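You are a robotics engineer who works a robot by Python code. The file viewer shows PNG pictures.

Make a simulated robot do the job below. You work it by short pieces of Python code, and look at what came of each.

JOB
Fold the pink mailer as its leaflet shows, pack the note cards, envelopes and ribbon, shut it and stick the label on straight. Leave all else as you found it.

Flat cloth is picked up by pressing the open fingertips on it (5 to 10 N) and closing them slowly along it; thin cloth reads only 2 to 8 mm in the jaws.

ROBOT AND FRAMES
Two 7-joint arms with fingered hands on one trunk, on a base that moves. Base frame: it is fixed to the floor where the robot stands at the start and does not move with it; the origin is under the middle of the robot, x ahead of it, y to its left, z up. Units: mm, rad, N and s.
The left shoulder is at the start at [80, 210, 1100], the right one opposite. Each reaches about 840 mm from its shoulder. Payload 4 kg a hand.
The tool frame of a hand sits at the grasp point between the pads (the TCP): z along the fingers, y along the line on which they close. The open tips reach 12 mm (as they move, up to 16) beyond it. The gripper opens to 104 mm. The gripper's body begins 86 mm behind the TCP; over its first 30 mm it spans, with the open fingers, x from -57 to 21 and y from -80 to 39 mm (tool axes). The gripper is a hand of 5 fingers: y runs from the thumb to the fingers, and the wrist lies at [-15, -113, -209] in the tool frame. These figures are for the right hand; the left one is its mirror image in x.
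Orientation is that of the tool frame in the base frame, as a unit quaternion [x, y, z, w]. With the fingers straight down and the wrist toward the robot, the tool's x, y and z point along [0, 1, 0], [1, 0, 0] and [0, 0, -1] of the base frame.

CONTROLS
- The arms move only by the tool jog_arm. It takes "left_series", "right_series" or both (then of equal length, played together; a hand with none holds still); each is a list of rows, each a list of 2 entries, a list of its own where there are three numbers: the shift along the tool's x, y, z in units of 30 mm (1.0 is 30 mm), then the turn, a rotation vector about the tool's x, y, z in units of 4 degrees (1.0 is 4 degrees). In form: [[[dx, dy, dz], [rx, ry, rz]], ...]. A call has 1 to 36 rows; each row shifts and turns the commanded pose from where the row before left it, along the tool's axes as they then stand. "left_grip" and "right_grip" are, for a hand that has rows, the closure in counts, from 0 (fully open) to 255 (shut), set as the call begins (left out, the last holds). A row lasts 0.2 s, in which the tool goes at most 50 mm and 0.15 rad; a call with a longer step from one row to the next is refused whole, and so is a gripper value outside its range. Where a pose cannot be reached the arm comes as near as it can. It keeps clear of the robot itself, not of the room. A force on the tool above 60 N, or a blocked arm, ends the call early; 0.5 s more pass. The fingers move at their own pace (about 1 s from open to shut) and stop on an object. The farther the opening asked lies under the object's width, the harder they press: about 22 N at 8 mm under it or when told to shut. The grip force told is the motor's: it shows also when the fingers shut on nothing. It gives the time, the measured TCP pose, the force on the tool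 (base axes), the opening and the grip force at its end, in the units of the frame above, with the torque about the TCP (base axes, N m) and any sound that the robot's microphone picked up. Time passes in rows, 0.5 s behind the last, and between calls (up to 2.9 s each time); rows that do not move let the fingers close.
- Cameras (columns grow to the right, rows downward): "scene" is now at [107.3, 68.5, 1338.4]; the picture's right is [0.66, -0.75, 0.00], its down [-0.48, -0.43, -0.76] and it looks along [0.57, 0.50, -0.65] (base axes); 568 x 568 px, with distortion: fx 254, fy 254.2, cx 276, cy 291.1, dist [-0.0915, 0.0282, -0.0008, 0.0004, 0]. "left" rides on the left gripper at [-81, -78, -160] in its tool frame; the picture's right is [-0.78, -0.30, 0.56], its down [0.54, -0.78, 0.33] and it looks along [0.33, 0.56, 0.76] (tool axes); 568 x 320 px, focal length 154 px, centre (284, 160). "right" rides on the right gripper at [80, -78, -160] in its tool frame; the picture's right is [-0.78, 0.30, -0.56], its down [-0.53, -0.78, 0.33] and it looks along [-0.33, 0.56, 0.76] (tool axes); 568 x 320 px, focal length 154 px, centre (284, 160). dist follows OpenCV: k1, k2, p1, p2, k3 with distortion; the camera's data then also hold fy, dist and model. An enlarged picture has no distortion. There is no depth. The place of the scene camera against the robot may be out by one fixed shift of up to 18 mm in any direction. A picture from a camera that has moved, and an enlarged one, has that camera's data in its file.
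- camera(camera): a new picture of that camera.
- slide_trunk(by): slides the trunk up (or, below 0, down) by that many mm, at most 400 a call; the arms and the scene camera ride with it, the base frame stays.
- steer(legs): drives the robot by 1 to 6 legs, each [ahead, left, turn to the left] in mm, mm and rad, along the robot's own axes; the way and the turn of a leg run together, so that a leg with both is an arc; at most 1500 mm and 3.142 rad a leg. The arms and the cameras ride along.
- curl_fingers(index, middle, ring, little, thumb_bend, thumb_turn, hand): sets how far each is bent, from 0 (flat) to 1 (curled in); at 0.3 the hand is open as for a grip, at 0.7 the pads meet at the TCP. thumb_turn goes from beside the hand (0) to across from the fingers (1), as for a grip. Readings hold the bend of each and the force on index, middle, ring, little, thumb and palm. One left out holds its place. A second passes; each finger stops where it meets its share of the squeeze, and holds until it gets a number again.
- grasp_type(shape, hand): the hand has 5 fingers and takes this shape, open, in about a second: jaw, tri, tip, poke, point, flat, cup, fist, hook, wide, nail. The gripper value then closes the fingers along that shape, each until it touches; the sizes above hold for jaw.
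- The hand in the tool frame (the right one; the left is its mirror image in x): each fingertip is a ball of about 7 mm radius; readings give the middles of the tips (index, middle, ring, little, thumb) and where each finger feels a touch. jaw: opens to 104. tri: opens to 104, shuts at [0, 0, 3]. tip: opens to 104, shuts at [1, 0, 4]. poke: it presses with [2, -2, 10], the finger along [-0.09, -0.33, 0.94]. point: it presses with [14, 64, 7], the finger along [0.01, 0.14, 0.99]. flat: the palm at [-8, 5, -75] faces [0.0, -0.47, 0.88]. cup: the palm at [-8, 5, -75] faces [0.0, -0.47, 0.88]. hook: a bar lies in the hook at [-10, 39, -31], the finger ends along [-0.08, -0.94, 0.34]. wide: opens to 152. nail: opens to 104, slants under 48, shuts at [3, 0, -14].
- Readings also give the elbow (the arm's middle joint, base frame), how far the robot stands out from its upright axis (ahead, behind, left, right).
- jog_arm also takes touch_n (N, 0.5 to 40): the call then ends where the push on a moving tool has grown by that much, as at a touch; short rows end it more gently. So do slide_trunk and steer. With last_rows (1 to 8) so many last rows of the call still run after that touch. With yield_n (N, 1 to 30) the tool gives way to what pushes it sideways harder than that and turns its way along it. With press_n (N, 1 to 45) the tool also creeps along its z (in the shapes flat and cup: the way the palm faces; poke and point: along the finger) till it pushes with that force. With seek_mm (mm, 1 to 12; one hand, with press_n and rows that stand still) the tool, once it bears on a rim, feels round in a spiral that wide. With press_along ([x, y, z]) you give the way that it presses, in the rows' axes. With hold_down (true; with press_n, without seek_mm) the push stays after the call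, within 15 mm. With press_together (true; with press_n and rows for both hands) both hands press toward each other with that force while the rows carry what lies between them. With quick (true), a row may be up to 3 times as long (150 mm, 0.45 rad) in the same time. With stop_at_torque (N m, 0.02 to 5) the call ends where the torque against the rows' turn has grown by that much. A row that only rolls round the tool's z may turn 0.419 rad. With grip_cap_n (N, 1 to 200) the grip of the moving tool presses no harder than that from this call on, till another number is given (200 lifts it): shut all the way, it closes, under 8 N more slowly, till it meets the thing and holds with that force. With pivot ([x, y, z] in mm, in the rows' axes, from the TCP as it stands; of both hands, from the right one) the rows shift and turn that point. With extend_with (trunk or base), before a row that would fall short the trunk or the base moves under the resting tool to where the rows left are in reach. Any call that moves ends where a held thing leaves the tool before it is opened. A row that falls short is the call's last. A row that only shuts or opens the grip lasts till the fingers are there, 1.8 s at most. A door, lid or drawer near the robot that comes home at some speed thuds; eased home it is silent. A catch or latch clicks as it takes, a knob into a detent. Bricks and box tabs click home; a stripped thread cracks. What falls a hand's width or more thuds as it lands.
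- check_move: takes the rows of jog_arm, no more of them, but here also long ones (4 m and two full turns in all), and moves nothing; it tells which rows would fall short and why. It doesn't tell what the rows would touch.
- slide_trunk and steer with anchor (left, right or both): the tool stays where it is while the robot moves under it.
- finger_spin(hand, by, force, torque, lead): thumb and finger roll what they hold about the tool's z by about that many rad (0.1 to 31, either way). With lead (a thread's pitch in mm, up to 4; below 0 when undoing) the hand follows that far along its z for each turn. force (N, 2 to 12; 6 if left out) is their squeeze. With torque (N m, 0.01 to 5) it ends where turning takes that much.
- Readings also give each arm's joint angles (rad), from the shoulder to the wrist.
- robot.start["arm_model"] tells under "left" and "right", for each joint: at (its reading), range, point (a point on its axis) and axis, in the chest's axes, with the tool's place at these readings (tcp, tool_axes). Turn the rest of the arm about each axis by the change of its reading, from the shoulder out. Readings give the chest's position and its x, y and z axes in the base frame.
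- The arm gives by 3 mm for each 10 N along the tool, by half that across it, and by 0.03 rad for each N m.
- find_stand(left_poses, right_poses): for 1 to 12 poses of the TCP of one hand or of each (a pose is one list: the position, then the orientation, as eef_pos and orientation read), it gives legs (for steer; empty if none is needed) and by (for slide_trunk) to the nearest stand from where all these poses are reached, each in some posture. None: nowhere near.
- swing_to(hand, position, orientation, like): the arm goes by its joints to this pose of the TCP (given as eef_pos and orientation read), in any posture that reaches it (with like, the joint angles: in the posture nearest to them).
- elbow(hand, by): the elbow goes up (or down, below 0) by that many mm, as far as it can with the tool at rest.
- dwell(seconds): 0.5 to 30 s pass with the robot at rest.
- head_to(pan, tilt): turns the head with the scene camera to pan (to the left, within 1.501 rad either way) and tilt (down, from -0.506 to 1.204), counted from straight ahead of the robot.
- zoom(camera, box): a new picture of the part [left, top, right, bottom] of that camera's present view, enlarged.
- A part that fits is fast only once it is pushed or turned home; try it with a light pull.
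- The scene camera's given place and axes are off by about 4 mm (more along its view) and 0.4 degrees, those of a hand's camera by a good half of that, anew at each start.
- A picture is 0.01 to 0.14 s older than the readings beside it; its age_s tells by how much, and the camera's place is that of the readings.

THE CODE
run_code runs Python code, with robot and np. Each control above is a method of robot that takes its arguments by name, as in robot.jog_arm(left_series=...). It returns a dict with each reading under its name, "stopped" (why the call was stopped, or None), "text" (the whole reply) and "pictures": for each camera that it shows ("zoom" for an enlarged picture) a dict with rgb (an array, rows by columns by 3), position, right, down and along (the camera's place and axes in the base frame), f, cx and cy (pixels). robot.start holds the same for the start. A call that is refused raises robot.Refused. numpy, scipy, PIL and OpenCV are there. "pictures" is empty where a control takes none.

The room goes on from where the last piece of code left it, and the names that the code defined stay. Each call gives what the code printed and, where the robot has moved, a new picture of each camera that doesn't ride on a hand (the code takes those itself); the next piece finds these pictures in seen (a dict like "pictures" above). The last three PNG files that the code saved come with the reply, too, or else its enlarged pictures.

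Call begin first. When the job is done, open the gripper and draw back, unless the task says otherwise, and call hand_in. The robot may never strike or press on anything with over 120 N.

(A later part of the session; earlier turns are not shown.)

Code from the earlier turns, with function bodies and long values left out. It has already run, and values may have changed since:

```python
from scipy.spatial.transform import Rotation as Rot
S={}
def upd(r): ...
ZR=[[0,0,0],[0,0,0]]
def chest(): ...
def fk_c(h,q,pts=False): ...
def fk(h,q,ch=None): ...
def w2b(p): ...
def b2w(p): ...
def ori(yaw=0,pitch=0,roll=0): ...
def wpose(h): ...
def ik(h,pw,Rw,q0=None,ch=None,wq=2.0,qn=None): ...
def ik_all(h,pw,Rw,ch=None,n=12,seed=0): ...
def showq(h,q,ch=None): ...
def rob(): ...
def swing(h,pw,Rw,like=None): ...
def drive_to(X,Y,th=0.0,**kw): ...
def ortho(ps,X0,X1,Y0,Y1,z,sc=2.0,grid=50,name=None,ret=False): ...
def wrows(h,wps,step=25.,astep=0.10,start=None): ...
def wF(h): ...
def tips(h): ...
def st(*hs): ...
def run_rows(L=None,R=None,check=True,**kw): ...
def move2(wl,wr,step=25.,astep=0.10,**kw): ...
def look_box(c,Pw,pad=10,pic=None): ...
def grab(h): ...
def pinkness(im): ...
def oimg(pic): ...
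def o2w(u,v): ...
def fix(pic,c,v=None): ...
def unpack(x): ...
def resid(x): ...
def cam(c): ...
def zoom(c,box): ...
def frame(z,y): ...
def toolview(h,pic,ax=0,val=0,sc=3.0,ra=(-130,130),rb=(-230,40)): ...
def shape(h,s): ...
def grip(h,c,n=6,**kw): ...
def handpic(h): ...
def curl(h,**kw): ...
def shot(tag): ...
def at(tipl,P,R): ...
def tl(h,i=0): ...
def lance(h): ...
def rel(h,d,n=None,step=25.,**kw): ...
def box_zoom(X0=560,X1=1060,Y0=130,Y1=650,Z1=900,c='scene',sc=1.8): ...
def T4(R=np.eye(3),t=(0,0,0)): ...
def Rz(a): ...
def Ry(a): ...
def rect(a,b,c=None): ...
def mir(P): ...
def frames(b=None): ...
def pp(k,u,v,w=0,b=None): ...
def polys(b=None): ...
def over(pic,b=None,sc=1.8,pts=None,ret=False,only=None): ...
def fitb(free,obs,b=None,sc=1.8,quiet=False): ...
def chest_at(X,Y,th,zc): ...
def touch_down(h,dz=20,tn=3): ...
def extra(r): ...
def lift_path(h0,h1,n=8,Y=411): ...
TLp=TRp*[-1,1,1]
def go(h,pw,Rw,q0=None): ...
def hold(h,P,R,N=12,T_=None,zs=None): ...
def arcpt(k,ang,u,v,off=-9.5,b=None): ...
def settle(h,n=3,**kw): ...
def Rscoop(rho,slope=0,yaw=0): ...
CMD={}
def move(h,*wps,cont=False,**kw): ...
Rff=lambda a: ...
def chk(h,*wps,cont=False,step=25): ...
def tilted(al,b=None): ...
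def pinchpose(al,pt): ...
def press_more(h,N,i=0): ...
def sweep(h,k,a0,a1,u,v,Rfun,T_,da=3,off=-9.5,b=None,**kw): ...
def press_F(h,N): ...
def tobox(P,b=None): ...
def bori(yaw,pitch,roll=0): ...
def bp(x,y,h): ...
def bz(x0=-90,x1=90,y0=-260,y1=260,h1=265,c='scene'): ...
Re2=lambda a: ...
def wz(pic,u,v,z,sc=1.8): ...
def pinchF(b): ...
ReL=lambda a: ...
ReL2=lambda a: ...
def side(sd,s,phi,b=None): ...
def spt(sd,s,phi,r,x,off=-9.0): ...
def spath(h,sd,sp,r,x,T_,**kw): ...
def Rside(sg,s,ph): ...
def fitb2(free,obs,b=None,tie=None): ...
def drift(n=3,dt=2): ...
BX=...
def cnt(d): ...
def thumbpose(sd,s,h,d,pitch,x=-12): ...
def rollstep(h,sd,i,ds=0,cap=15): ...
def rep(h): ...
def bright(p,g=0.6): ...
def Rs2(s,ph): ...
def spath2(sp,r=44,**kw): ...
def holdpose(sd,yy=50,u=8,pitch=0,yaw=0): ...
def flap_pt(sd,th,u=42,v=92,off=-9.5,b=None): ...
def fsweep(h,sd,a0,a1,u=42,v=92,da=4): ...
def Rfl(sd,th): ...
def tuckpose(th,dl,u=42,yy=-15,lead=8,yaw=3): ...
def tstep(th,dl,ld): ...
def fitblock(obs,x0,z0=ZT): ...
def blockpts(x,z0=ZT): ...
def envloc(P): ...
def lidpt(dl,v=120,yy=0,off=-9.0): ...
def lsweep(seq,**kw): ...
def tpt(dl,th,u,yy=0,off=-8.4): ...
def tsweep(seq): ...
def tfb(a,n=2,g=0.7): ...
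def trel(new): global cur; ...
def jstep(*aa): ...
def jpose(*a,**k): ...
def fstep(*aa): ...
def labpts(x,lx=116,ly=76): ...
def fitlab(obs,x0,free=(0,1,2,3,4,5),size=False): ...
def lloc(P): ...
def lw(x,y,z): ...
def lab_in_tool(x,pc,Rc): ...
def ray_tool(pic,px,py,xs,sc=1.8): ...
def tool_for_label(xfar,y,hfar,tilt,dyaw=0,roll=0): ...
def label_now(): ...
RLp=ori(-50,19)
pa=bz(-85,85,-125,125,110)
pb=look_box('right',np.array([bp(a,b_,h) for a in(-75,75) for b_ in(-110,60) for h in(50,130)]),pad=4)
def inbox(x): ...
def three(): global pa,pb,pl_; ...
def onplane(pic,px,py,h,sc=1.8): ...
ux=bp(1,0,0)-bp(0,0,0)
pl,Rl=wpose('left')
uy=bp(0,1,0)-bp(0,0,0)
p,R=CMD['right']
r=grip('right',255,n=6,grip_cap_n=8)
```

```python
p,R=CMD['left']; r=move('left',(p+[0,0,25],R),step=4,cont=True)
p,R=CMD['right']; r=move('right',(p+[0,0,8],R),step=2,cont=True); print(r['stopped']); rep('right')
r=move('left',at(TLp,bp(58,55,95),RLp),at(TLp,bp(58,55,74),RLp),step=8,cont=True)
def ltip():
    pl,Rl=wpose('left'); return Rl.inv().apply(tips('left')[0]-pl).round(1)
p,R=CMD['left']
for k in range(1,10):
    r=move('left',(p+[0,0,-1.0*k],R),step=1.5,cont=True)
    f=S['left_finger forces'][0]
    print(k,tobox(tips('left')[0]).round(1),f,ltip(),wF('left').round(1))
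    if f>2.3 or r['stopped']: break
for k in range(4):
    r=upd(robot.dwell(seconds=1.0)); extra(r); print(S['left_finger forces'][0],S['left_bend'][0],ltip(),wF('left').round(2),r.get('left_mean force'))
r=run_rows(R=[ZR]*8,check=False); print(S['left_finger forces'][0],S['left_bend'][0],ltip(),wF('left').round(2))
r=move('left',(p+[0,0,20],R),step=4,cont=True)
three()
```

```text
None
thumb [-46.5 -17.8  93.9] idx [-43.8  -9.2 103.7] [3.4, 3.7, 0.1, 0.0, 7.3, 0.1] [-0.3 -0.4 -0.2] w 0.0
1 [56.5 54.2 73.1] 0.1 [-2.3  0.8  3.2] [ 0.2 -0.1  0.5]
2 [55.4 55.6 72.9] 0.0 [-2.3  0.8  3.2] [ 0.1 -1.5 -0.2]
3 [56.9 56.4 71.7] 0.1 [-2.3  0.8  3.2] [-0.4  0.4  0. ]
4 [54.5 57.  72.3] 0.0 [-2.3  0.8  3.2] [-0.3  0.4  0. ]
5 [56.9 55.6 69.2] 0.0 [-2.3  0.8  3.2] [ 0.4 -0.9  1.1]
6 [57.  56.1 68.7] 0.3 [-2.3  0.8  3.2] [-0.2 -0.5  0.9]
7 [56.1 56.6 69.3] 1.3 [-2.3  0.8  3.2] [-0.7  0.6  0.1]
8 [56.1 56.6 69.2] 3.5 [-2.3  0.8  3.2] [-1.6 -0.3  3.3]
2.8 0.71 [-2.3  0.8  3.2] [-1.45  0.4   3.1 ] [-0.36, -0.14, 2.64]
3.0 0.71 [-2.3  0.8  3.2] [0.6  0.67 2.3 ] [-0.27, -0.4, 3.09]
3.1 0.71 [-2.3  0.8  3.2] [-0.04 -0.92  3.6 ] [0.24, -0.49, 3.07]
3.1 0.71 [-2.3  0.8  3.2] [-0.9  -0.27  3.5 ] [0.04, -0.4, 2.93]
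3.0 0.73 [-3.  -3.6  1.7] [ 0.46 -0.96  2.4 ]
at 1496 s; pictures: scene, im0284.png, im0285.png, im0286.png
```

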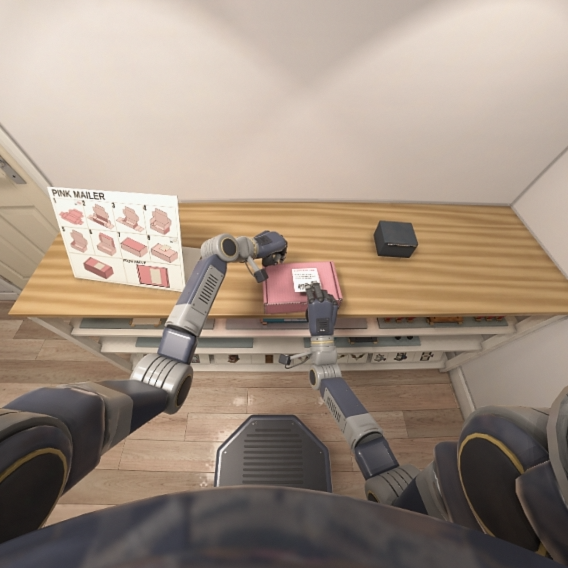

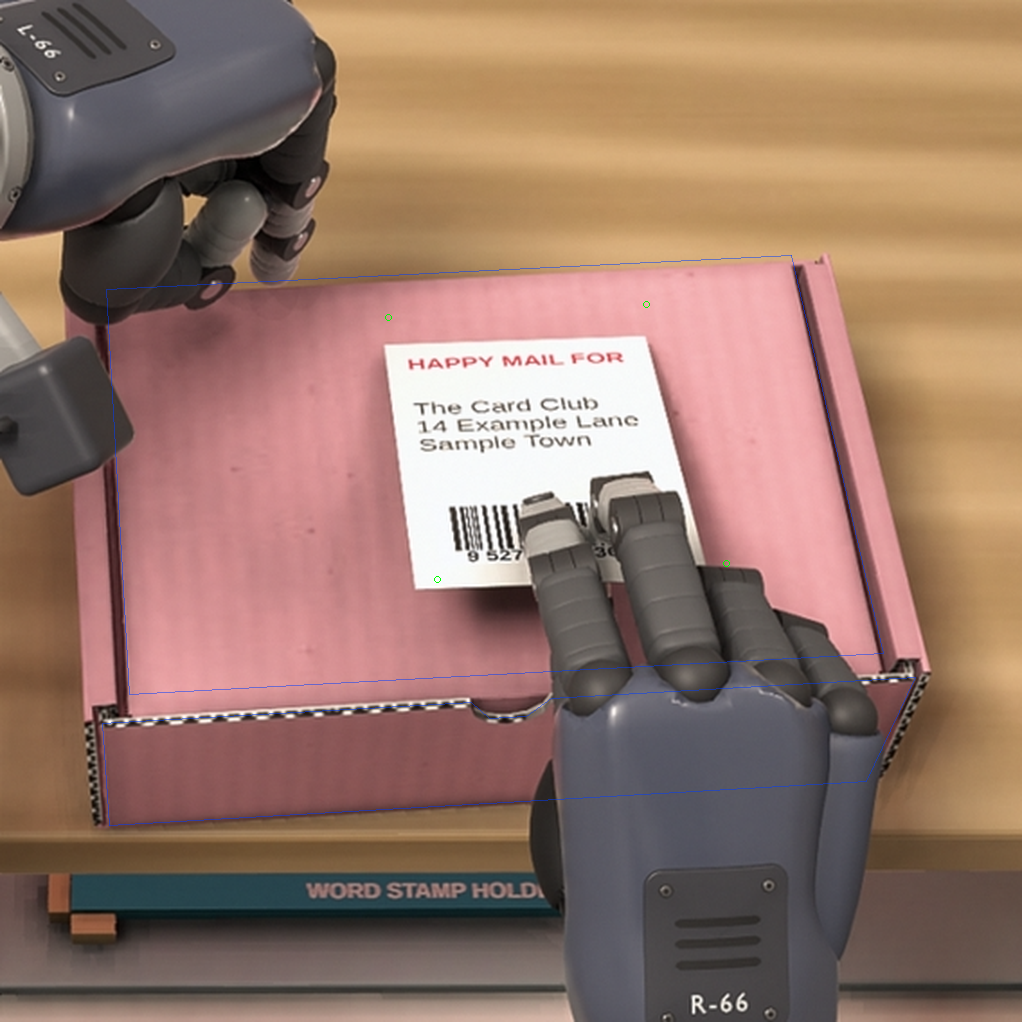

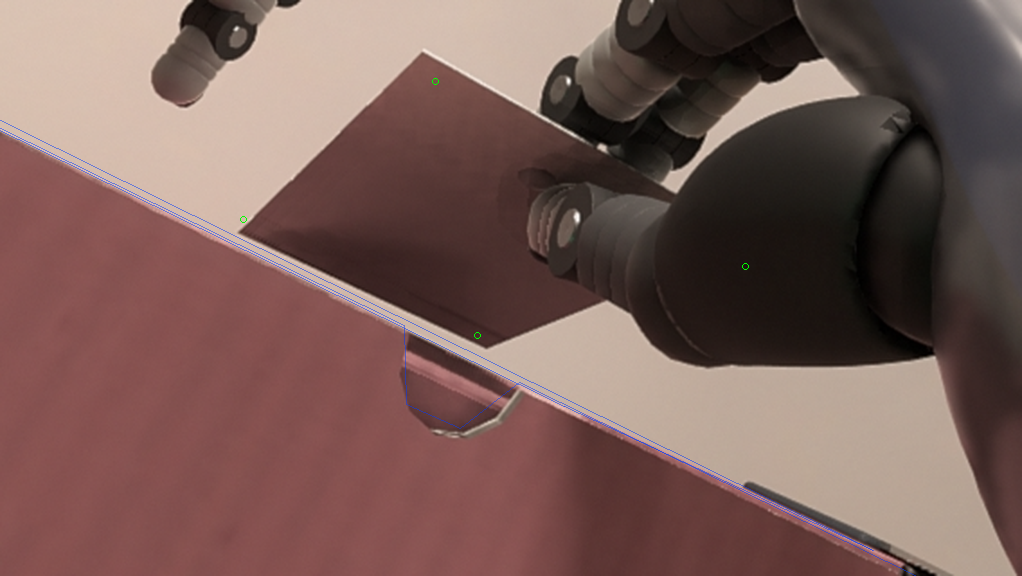

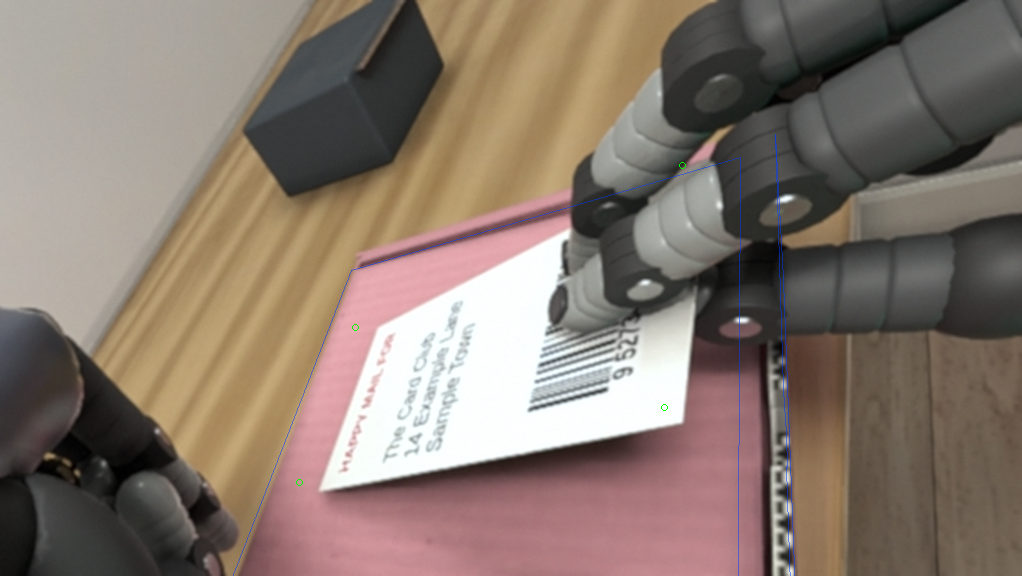

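```python
r=curl('left',index=0.70); print(S['left_shape'],S['left_bend'],S['left_fingertips'])
TLc=ltip()
r=move('left',at(TLc,bp(58,55,74),RLp),step=8,cont=True)
p,R=CMD['left']
for k in range(1,12):
    r=move('left',(p+[0,0,-1.0*k],R),step=1.5,cont=True)
    f=S['left_finger forces'][0]
    print(k,tobox(tips('left')[0]).round(1),f,ltip(),wF('left').round(1))
    if f>2.0 or r['stopped']: break
for k in range(4):
    r=run_rows(R=[ZR]*8,check=False); print(S['left_finger forces'][0],S['left_bend'][0],ltip(),wF('left').round(2),S['left_mean force'])
r=move('left',(p+[0,0,20],R),step=4,cont=True); print(ltip())
three()
```

```text
fingers [0.62, 0.93, 0.95, 0.96, 1.0, 1.0] [[-6.8, 10.7, 5.7], [8.4, -4.5, -47.4], [24.8, -6.8, -55.5], [36.6, -7.9, -61.8], [-6.6, -2.3, -42.1]]
1 [59.3 50.8 75.2] 0.0 [-6.8 15.   6.4] [ 0.1  1.  -0.5]
2 [59.4 50.6 75.2] 0.1 [-6.8 15.   6.4] [ 0.6 -1.   0.1]
3 [59.1 50.5 72.4] 0.0 [-6.8 15.   6.4] [-0.1  0.3 -1.1]
4 [58.2 49.9 72.3] 0.0 [-6.8 15.   6.4] [-0.4 -0.1 -1. ]
5 [59.  51.2 70.7] 0.0 [-6.8 15.   6.4] [ 0.9  0.8 -0.6]
6 [59.9 51.2 70.8] 0.1 [-6.8 15.   6.4] [ 0.3  0.1 -0.1]
7 [60.9 48.8 68.8] 0.3 [-7.6 18.1  7.9] [-0.2 -0.   1. ]
8 [60.4 52.6 69.7] 2.3 [-5.4 14.   5.8] [ 0.6 -1.1  2.2]
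3.5 0.71 [-5.9  3.9  3.5] [ 0.32 -1.85  2.8 ] [1.01, -1.06, 3.23]
3.3 0.71 [-5.9  3.9  3.5] [ 0.29 -1.22  3.8 ] [1.02, -1.28, 3.36]
3.4 0.71 [-5.9  3.9  3.5] [ 1.26 -2.21  3.4 ] [0.63, -1.24, 3.5]
3.3 0.71 [-5.9  3.9  3.5] [ 0.65 -1.42  2.9 ] [0.99, -0.99, 3.36]
[-5.3  1.2  3. ]
at 1512 s; pictures: scene, im0287.png, im0288.png, im0289.png
```

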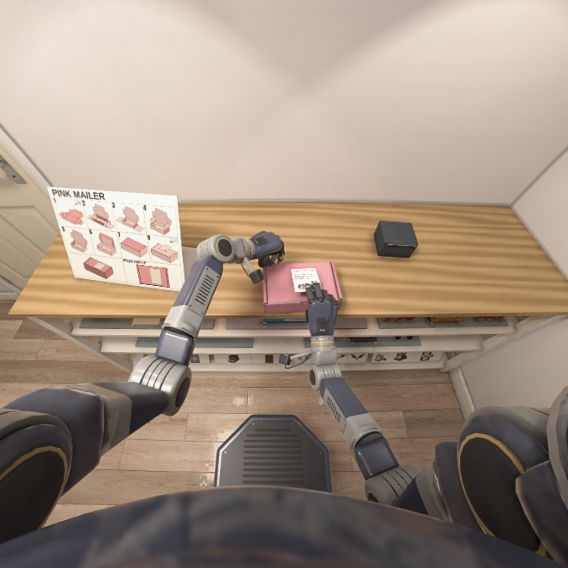

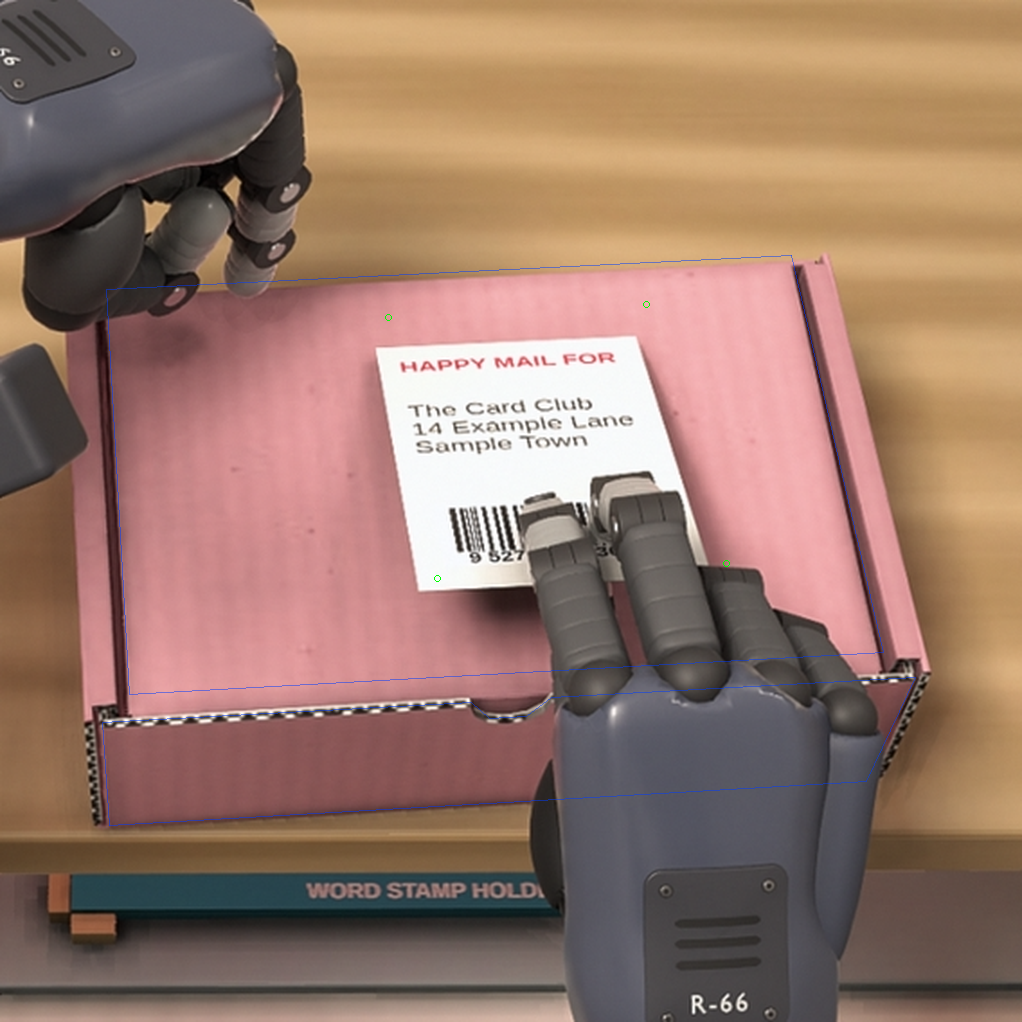

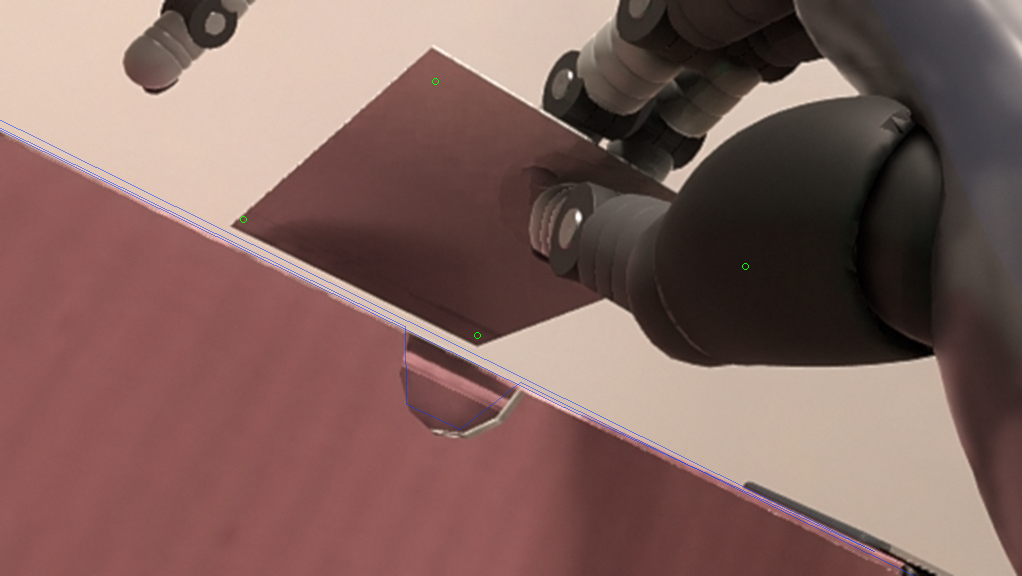

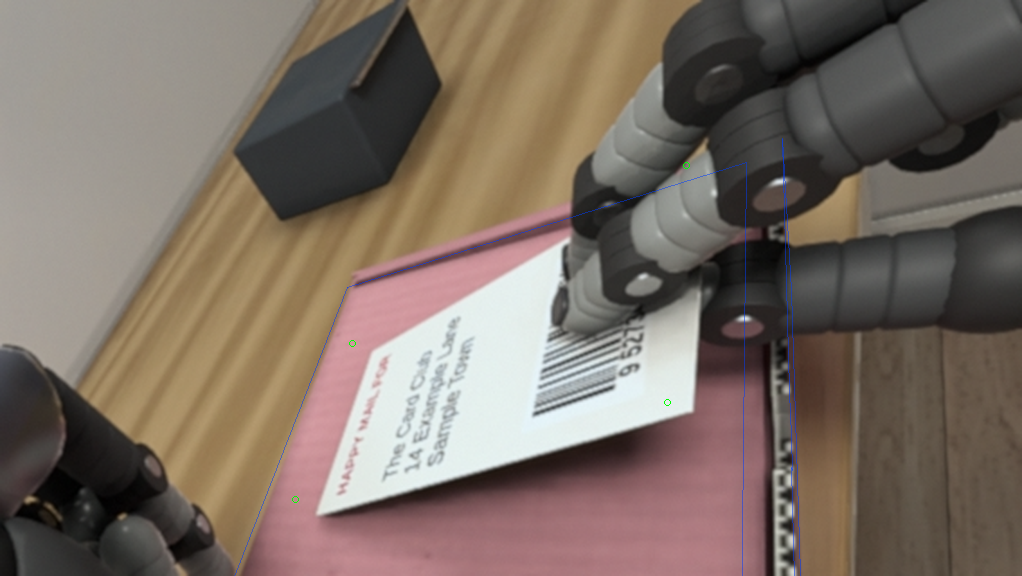

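```python
TLc=ltip(); print(TLc,S['left_bend'])
r=move('left',at(TLc,bp(58,55,73),RLp),step=6,cont=True); print(ltip())
p,R=CMD['left']
for k in range(1,14):
    r=move('left',(p+[0,0,-0.7*k],R),step=1.5,cont=True)
    f=S['left_finger forces'][0]
    print(k,tobox(tips('left')[0]).round(1),f,ltip(),wF('left').round(1))
    if f>1.0 or r['stopped']: break
for k in range(4):
    r=run_rows(R=[ZR]*8,check=False); print(S['left_finger forces'][0],S['left_bend'][0],ltip(),S['left_mean force'])
r=move('left',(p+[0,0,20],R),step=4,cont=True); print(ltip())
```

```text
[-5.3  1.2  3. ] [0.72, 0.93, 0.95, 0.96, 1.0, 1.0]
[-5.3  1.2  3. ]
1 [58.4 53.9 73.7] 0.0 [-5.3  1.2  3. ] [-0.3 -0.6 -0.1]
2 [55.5 54.2 72.4] 0.0 [-5.3  1.2  3. ] [0.2 0.8 1. ]
3 [56.1 53.4 72.3] 0.0 [-5.3  1.2  3. ] [-0.7  0.5  0.4]
4 [56.1 53.6 72.2] 0.1 [-5.3  1.2  3. ] [0.1 0.3 0.2]
5 [57.6 55.4 71.1] 0.1 [-5.3  1.2  3. ] [-0.5 -0.7 -0.5]
6 [57.1 55.1 71.3] 0.0 [-5.3  1.2  3. ] [0.  1.1 0.3]
7 [57.1 55.1 70.5] 0.0 [-5.3  1.2  3. ] [ 0.2 -0.7  0.2]
8 [57.7 54.9 70. ] 1.0 [-5.3  1.2  3. ] [1.2 0.4 1.3]
9 [57.6 55.  70. ] 1.5 [-5.3  1.2  3. ] [0.4 0.1 2.3]
2.1 0.72 [-5.3  1.2  3. ] [0.37, 0.27, 2.06]
2.1 0.72 [-5.3  1.2  3. ] [0.32, 0.64, 2.16]
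2.2 0.72 [-5.3  1.2  3. ] [0.24, 0.38, 2.08]
2.2 0.72 [-5.3  1.2  3. ] [0.31, 0.42, 2.16]
[-5.3  1.2  3. ]
at 1525 s; pictures: scene
```

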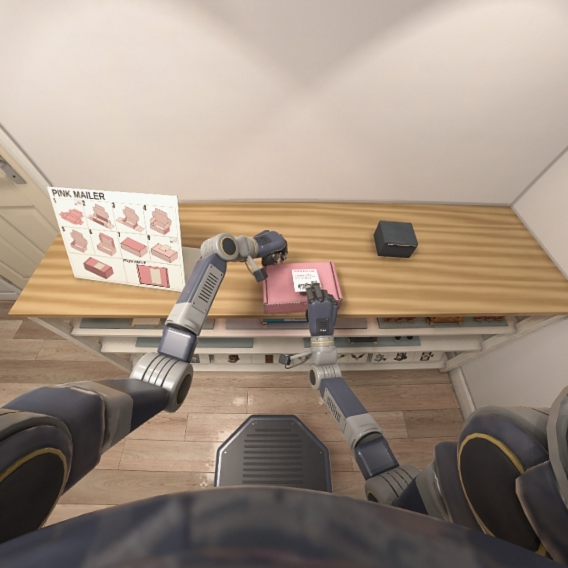

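```python
r=move('left',at(TLc,bp(48,45,105),RLp),step=6,cont=True)
p,R=CMD['right']; r=move('right',(p+14*ux-4*uy,R),step=3,cont=True); print(r['stopped']); rep('right')
upd(robot.dwell(seconds=1.0))
three()
```

```text
None
thumb [-33.9 -22.   93.9] idx [-29.3 -13.8 104.3] [3.3, 3.5, 0.0, 0.1, 6.9, 0.0] [ 0.5 -0.8  1.1] w 0.0
at 1529 s; pictures: scene, im0290.png, im0291.png, im0292.png
```

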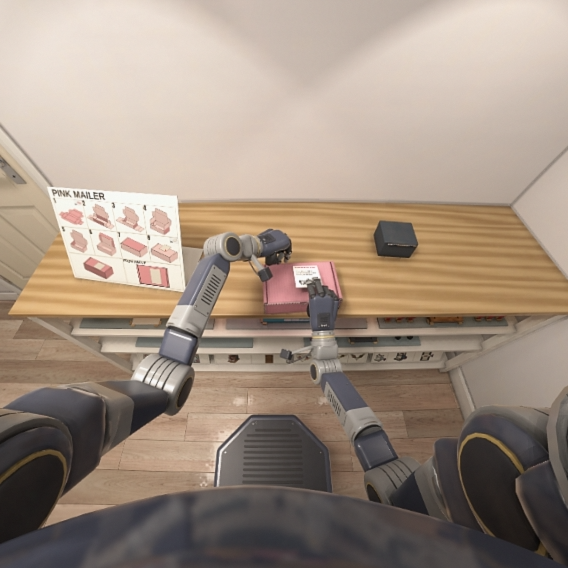

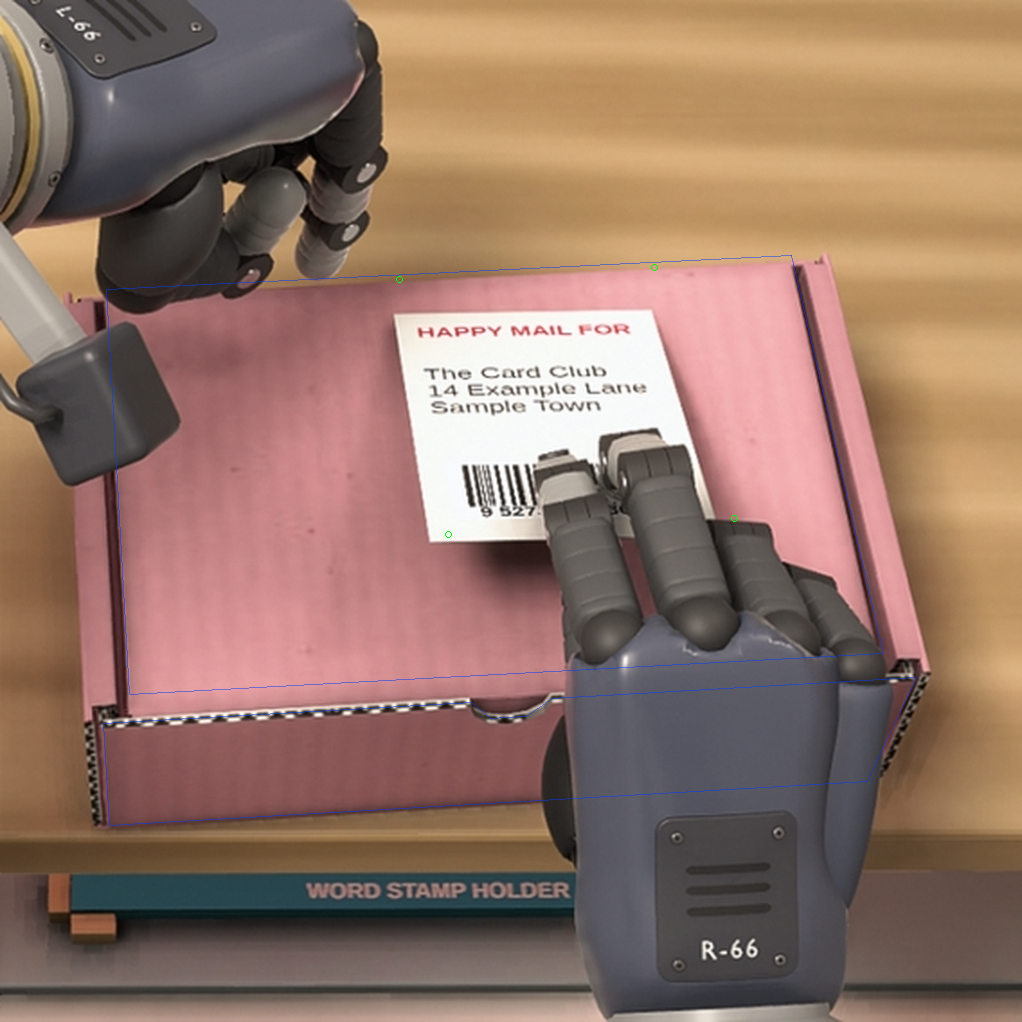

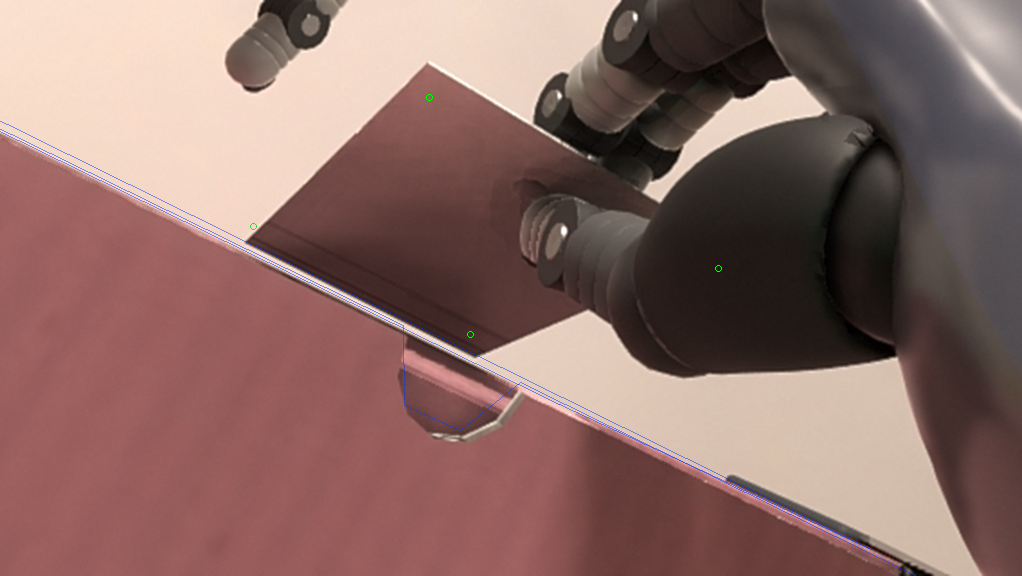

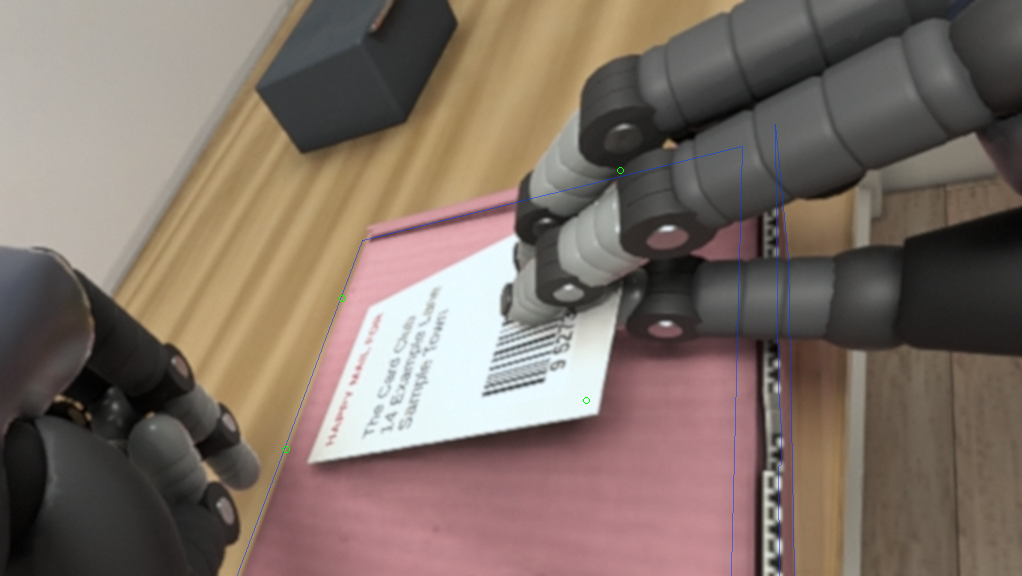

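```python
pc,Rc=wpose('right')
obs=[(pa,1.8,0,393,314),(pa,1.8,1,653,310),(pa,1.8,3,429,542),(pb,1.8,0,245,242),(pb,1.8,1,475,357),(pb,1.8,3,427,62),(pl_,1.8,0,307,463),(pl_,1.8,1,370,306),(pl_,1.8,3,599,414)]
xl=fitlab(obs,label_now()); inbox(xl)
for k in range(3): inbox(fitlab(obs[3*k:3*k+3],xl))
PL,RL=lab_in_tool(xl,pc,Rc); print(PL, RL.as_matrix().T.round(3))
# relative correction applied on the commanded pose
def correct(xl,xfar=58.5,y=-20,dh=0,dtilt=0,droll=None):
    P=labpts(xl); far=(P[0]+P[1])/2; fb=tobox(far)
    dR=Rot.from_euler('z',BX['yaw']-xl[3],degrees=True)
    dR=Rot.from_rotvec(uy*np.radians(dtilt))*dR
    if droll is not None: dR=Rot.from_rotvec(ux*np.radians(droll))*dR
    tgt=bp(xfar,y,fb[2]+dh); pm,Rm=wpose('right'); pn=tgt+dR.apply(pm-far)
    p,R=CMD['right']; return p+(pn-pm), dR*R
T=correct(xl,dh=0,dtilt=-2); print(T[0]-CMD['right'][0], tobox(T[0]))
r=move('right',T,step=1.5,astep=0.5,cont=True); print(r['stopped']); rep('right')
three()
```

```text
[681.35 343.25 908.15   0.76  20.95   0.35] [] res 3.8
corners [[58.3, 18.0, 65.1], [54.8, -58.0, 64.7], [-53.4, -53.3, 106.2], [-50.0, 22.6, 106.6]] dyaw -2.45 tilt 20.9 roll 0.4
[674.33 344.86 917.53   1.04  21.63   0.34] [] res 0.0
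corners [[50.9, 20.2, 73.9], [47.9, -55.7, 73.4], [-59.9, -51.6, 116.2], [-56.8, 24.3, 116.6]] dyaw -2.16 tilt 21.6 roll 0.3
[678.31 343.12 907.87   0.82  20.35   0.48] [] res 0.0
corners [[55.4, 18.0, 65.5], [52.0, -57.9, 64.9], [-56.6, -53.4, 105.2], [-53.2, 22.6, 105.8]] dyaw -2.39 tilt 20.3 roll 0.5
[679.74 345.99 911.55   0.26  22.01  -0.01] [] res 0.0
corners [[56.6, 20.3, 67.3], [52.7, -55.6, 67.3], [-54.7, -50.0, 110.8], [-50.8, 25.8, 110.8]] dyaw -2.95 tilt 22.0 roll -0.0
[ 4.36 -3.37 39.56] [[-0.04 -0.13  0.99]
 [ 1.    0.    0.04]
 [-0.01  0.99  0.13]]
[ 1.24 -3.85 -3.22] [-35.79 -24.91  93.92]
None
thumb [-32.8 -24.5  91. ] idx [-29.  -16.2 101.7] [3.0, 3.2, 0.0, 0.0, 6.4, 0.0] [ 0.6 -0.3  1. ] w 0.0
at 1530 s; pictures: scene, im0293.png, im0294.png, im0295.png
```

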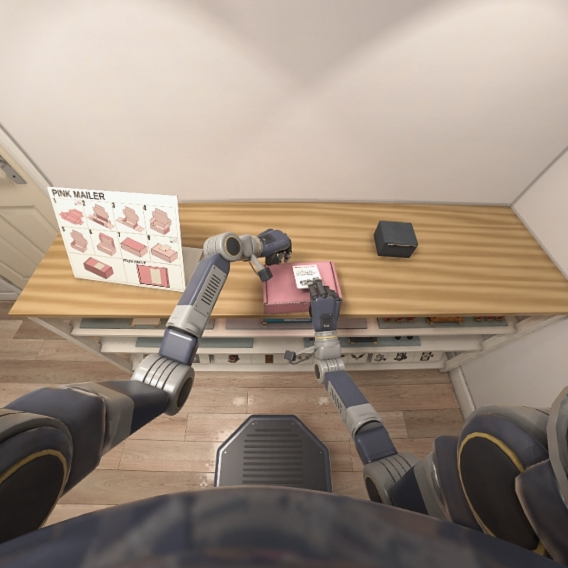

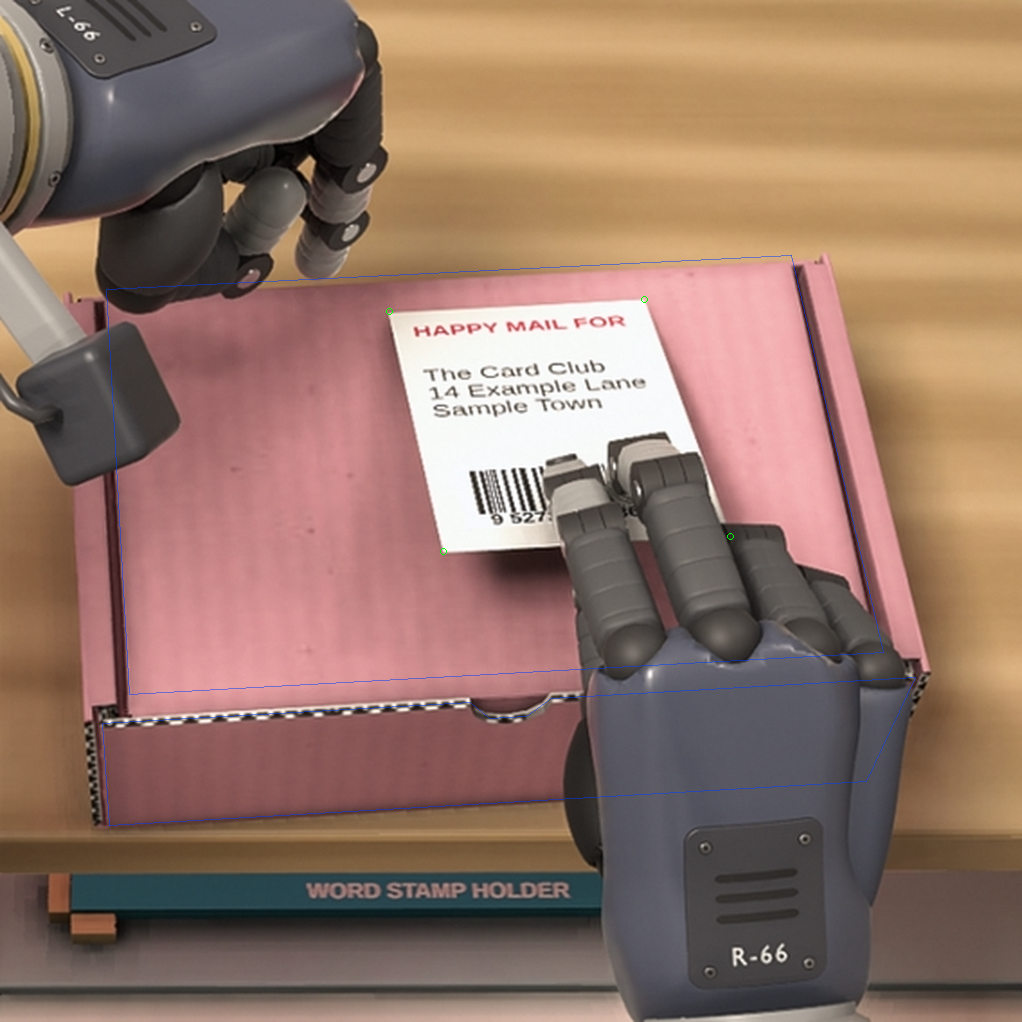

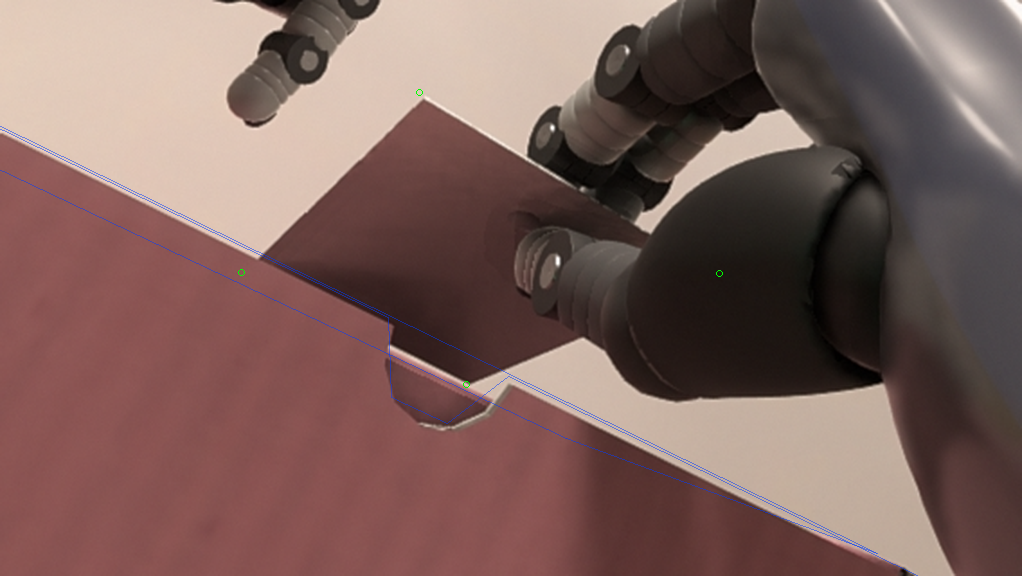

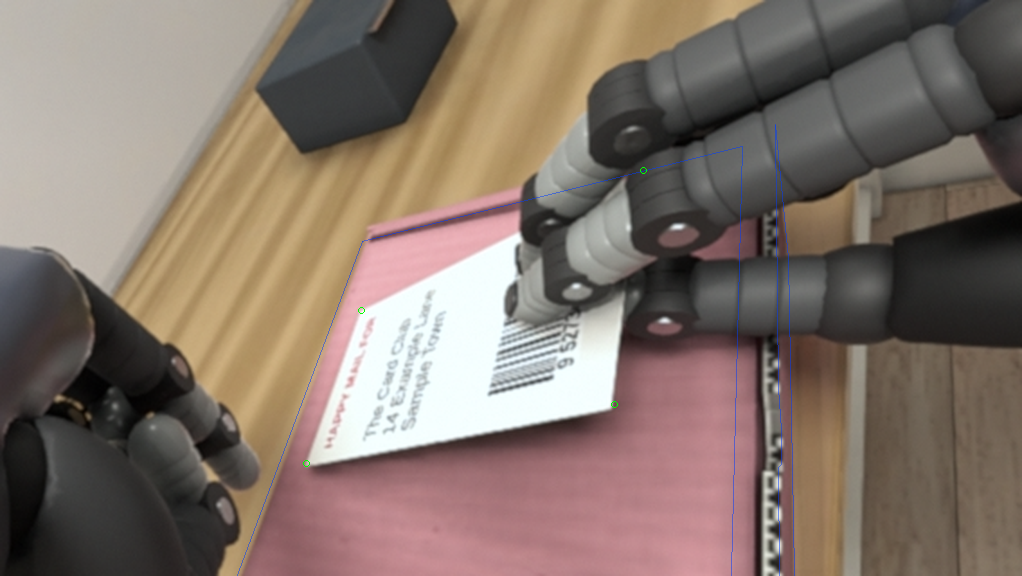

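```python
p,R=CMD['right']
r=move('right',(p+[0,0,-3.5],R),step=1,cont=True); print(r['stopped'],r.get('sound')); rep('right')
r=move('left',at(TLc,bp(50,-20.5,100),RLp),at(TLc,bp(50,-20.5,76.5),RLp),step=6,cont=True); print(r['stopped']); rep('left')
p,R=CMD['left']
for k in range(1,16):
    r=move('left',(p+[0,0,-0.7*k],R),step=1.5,cont=True)
    f=S['left_finger forces'][0]
    print(k,tobox(tips('left')[0]).round(1),f,ltip(),r['stopped'],r.get('sound'))
    if f>0.6 or r['stopped']: break
upd(robot.dwell(seconds=0.5)); rep('left'); rep('right')
three()
```

```text
None None
thumb [-32.4 -25.3  86. ] idx [-28.6 -17.   96.7] [2.9, 3.5, 0.0, 0.0, 6.4, 0.0] [-0.2  0.3  0.7] w 0.0
None
thumb [ 39.4  -7.  121. ] idx [ 51.2 -20.6  79.5] [0.0, 0.0, 0.0, 0.0, 0.1, 0.1] [-0.2  0.4 -0.1] w 28.9
1 [ 49.9 -22.2  79. ] 0.0 [-5.3  1.2  3. ] None None
2 [ 50.1 -21.2  76.9] 0.0 [-5.3  1.2  3. ] None None
3 [ 50.3 -21.8  77.9] 0.0 [-5.3  1.2  3. ] None None
4 [ 51.  -21.4  76.3] 0.0 [-5.3  1.2  3. ] None None
5 [ 50.  -21.9  75.5] 0.0 [-5.3  1.2  3. ] None None
6 [ 51.3 -21.9  75.2] 0.1 [-5.3  1.2  3. ] None None
7 [ 51.3 -22.5  74.2] 0.8 [-5.3  1.2  3. ] None None
thumb [ 39.5  -8.8 115.7] idx [ 51.3 -22.5  74.2] [0.6, 0.1, 0.0, 0.0, 0.1, 0.1] [-0.2 -0.3  0.8] w 28.9
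thumb [-32.4 -25.7  87.1] idx [-29.4 -16.3  97.4] [3.6, 3.6, 0.0, 0.1, 7.2, 0.0] [-0.9 -0.3 -0.3] w 0.0
at 1538 s; pictures: scene, im0296.png, im0297.png, im0298.png
```

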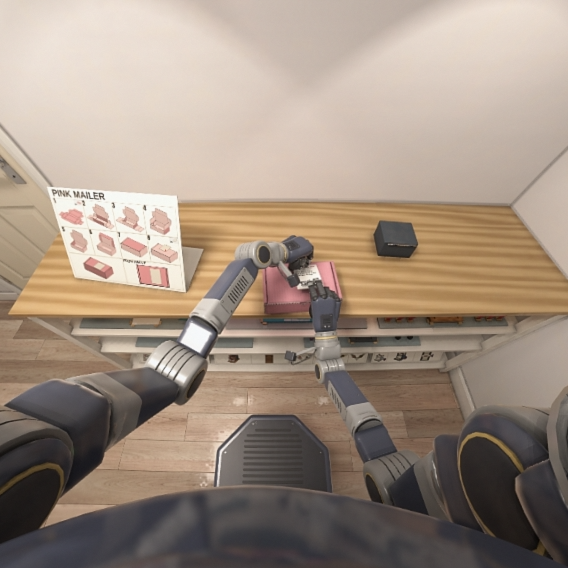

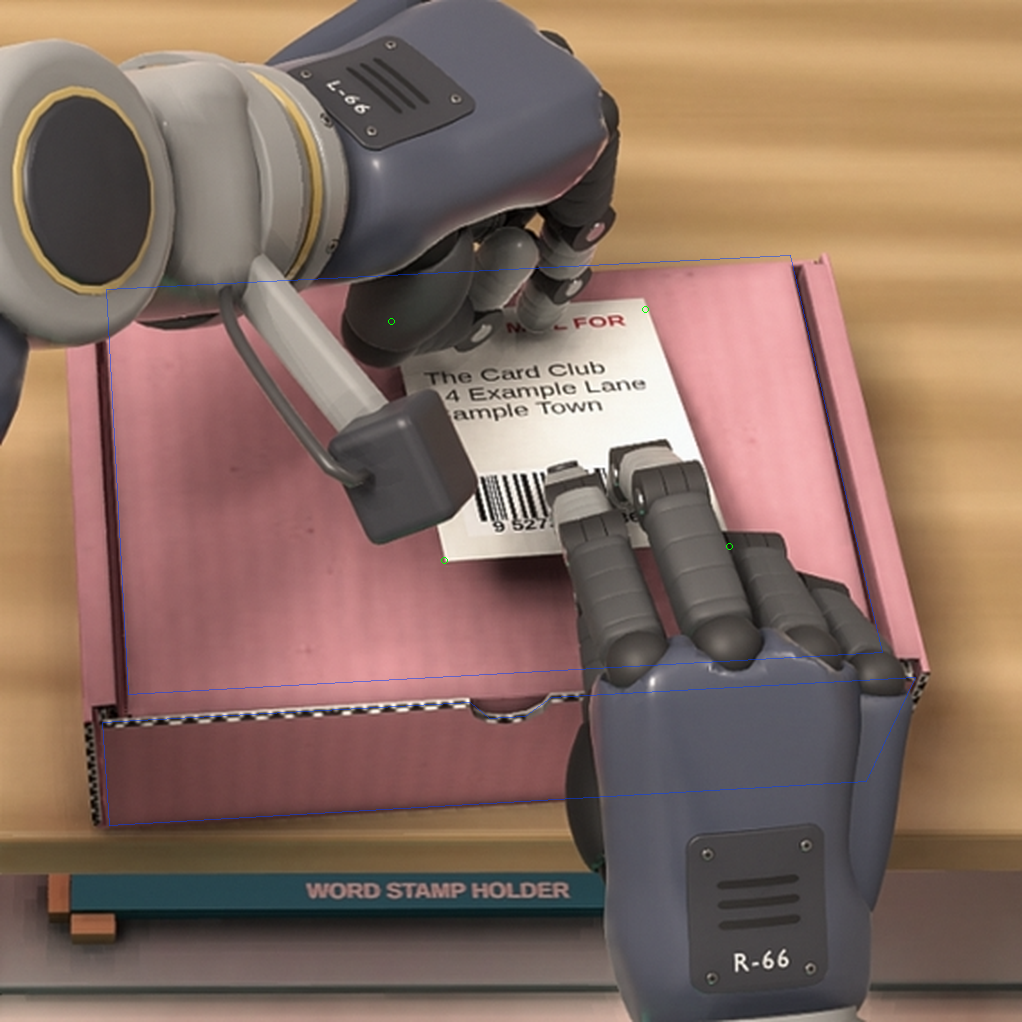

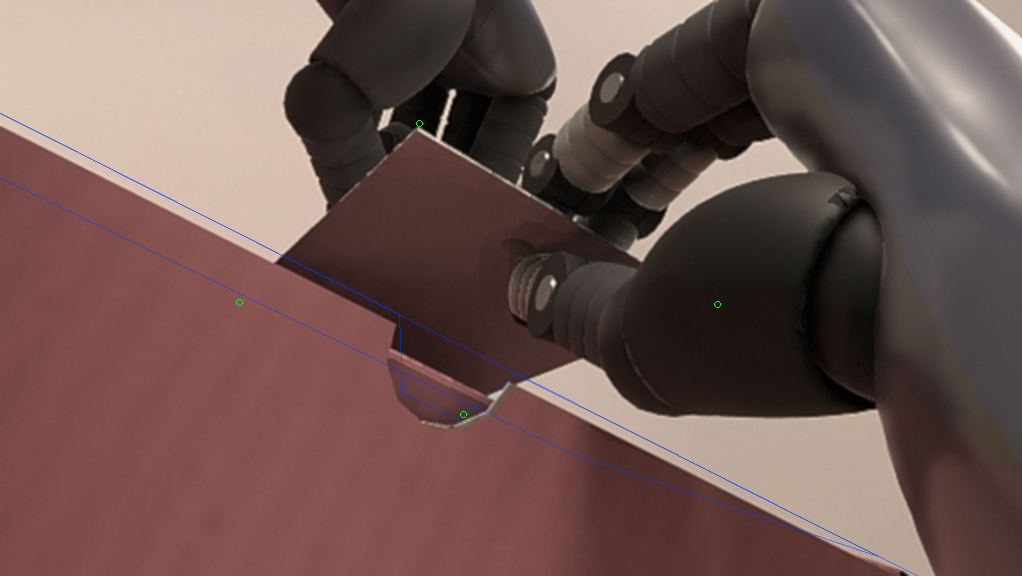

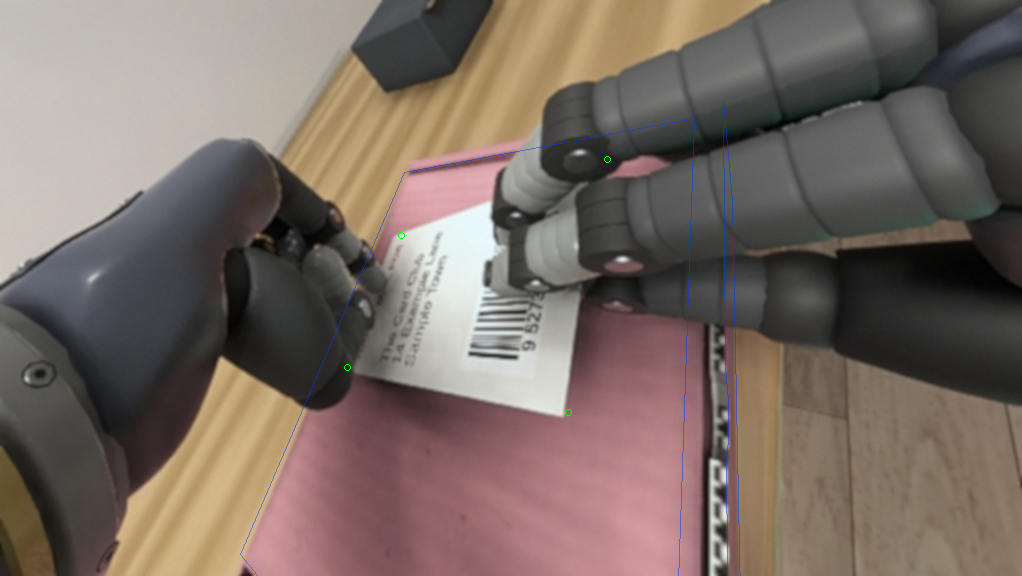

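```python
print('far right',onplane(pa,645,299,64))
p,R=CMD['left']; r=move('left',(p+[0,0,-0.5],R),step=1.5,cont=True); rep('left')
r=curl('right',index=0.6,middle=0.6); print(r['stopped'],r.get('sound'),S['right_bend']); rep('right'); rep('left')
tl=np.radians(17); back=-ux*np.cos(tl)+np.array([0,0,np.sin(tl)])
p,R=CMD['right']
if S['left_finger forces'][0]>0.4:
    r=move('right',(p+14*back,R),step=5,cont=True); print(r['stopped'],r.get('sound')); rep('right'); rep('left'); print(ltip())
three()
```

```text
far right [ 59.4 -56.6  64. ]
thumb [ 38.8  -8.9 115.8] idx [ 50.8 -22.6  74.3] [1.5, 0.0, 0.0, 0.0, 0.0, 0.0] [ 0.7 -0.4  1.3] w 29.0
None None [0.63, 0.62, 1.0, 1.0, 0.7, 1.0]
thumb [-32.2 -25.6  87.1] idx [-26.6 -16.8 105.6] [0.1, 0.1, 0.0, 0.1, 0.4, 0.0] [-0.   0.6 -0.1] w 5.8
thumb [ 38.1  -8.7 116.2] idx [ 50.  -22.3  74.7] [2.7, 0.0, 0.0, 0.0, 0.0, 0.0] [0.2 0.5 2.7] w 28.7
None None
thumb [-45.4 -25.1  90.7] idx [-41.  -15.8 113.8] [0.1, 0.1, 0.1, 0.0, 0.2, 0.1] [-0.   0.3 -0.8] w 9.2
thumb [ 37.9  -8.6 116.2] idx [ 49.8 -22.3  74.7] [2.6, 0.1, 0.1, 0.1, 0.0, 0.0] [-0.1 -0.8  2. ] w 28.7
[-5.3  1.2  3. ]
at 1541 s; pictures: scene, im0299.png, im0300.png, im0301.png
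```

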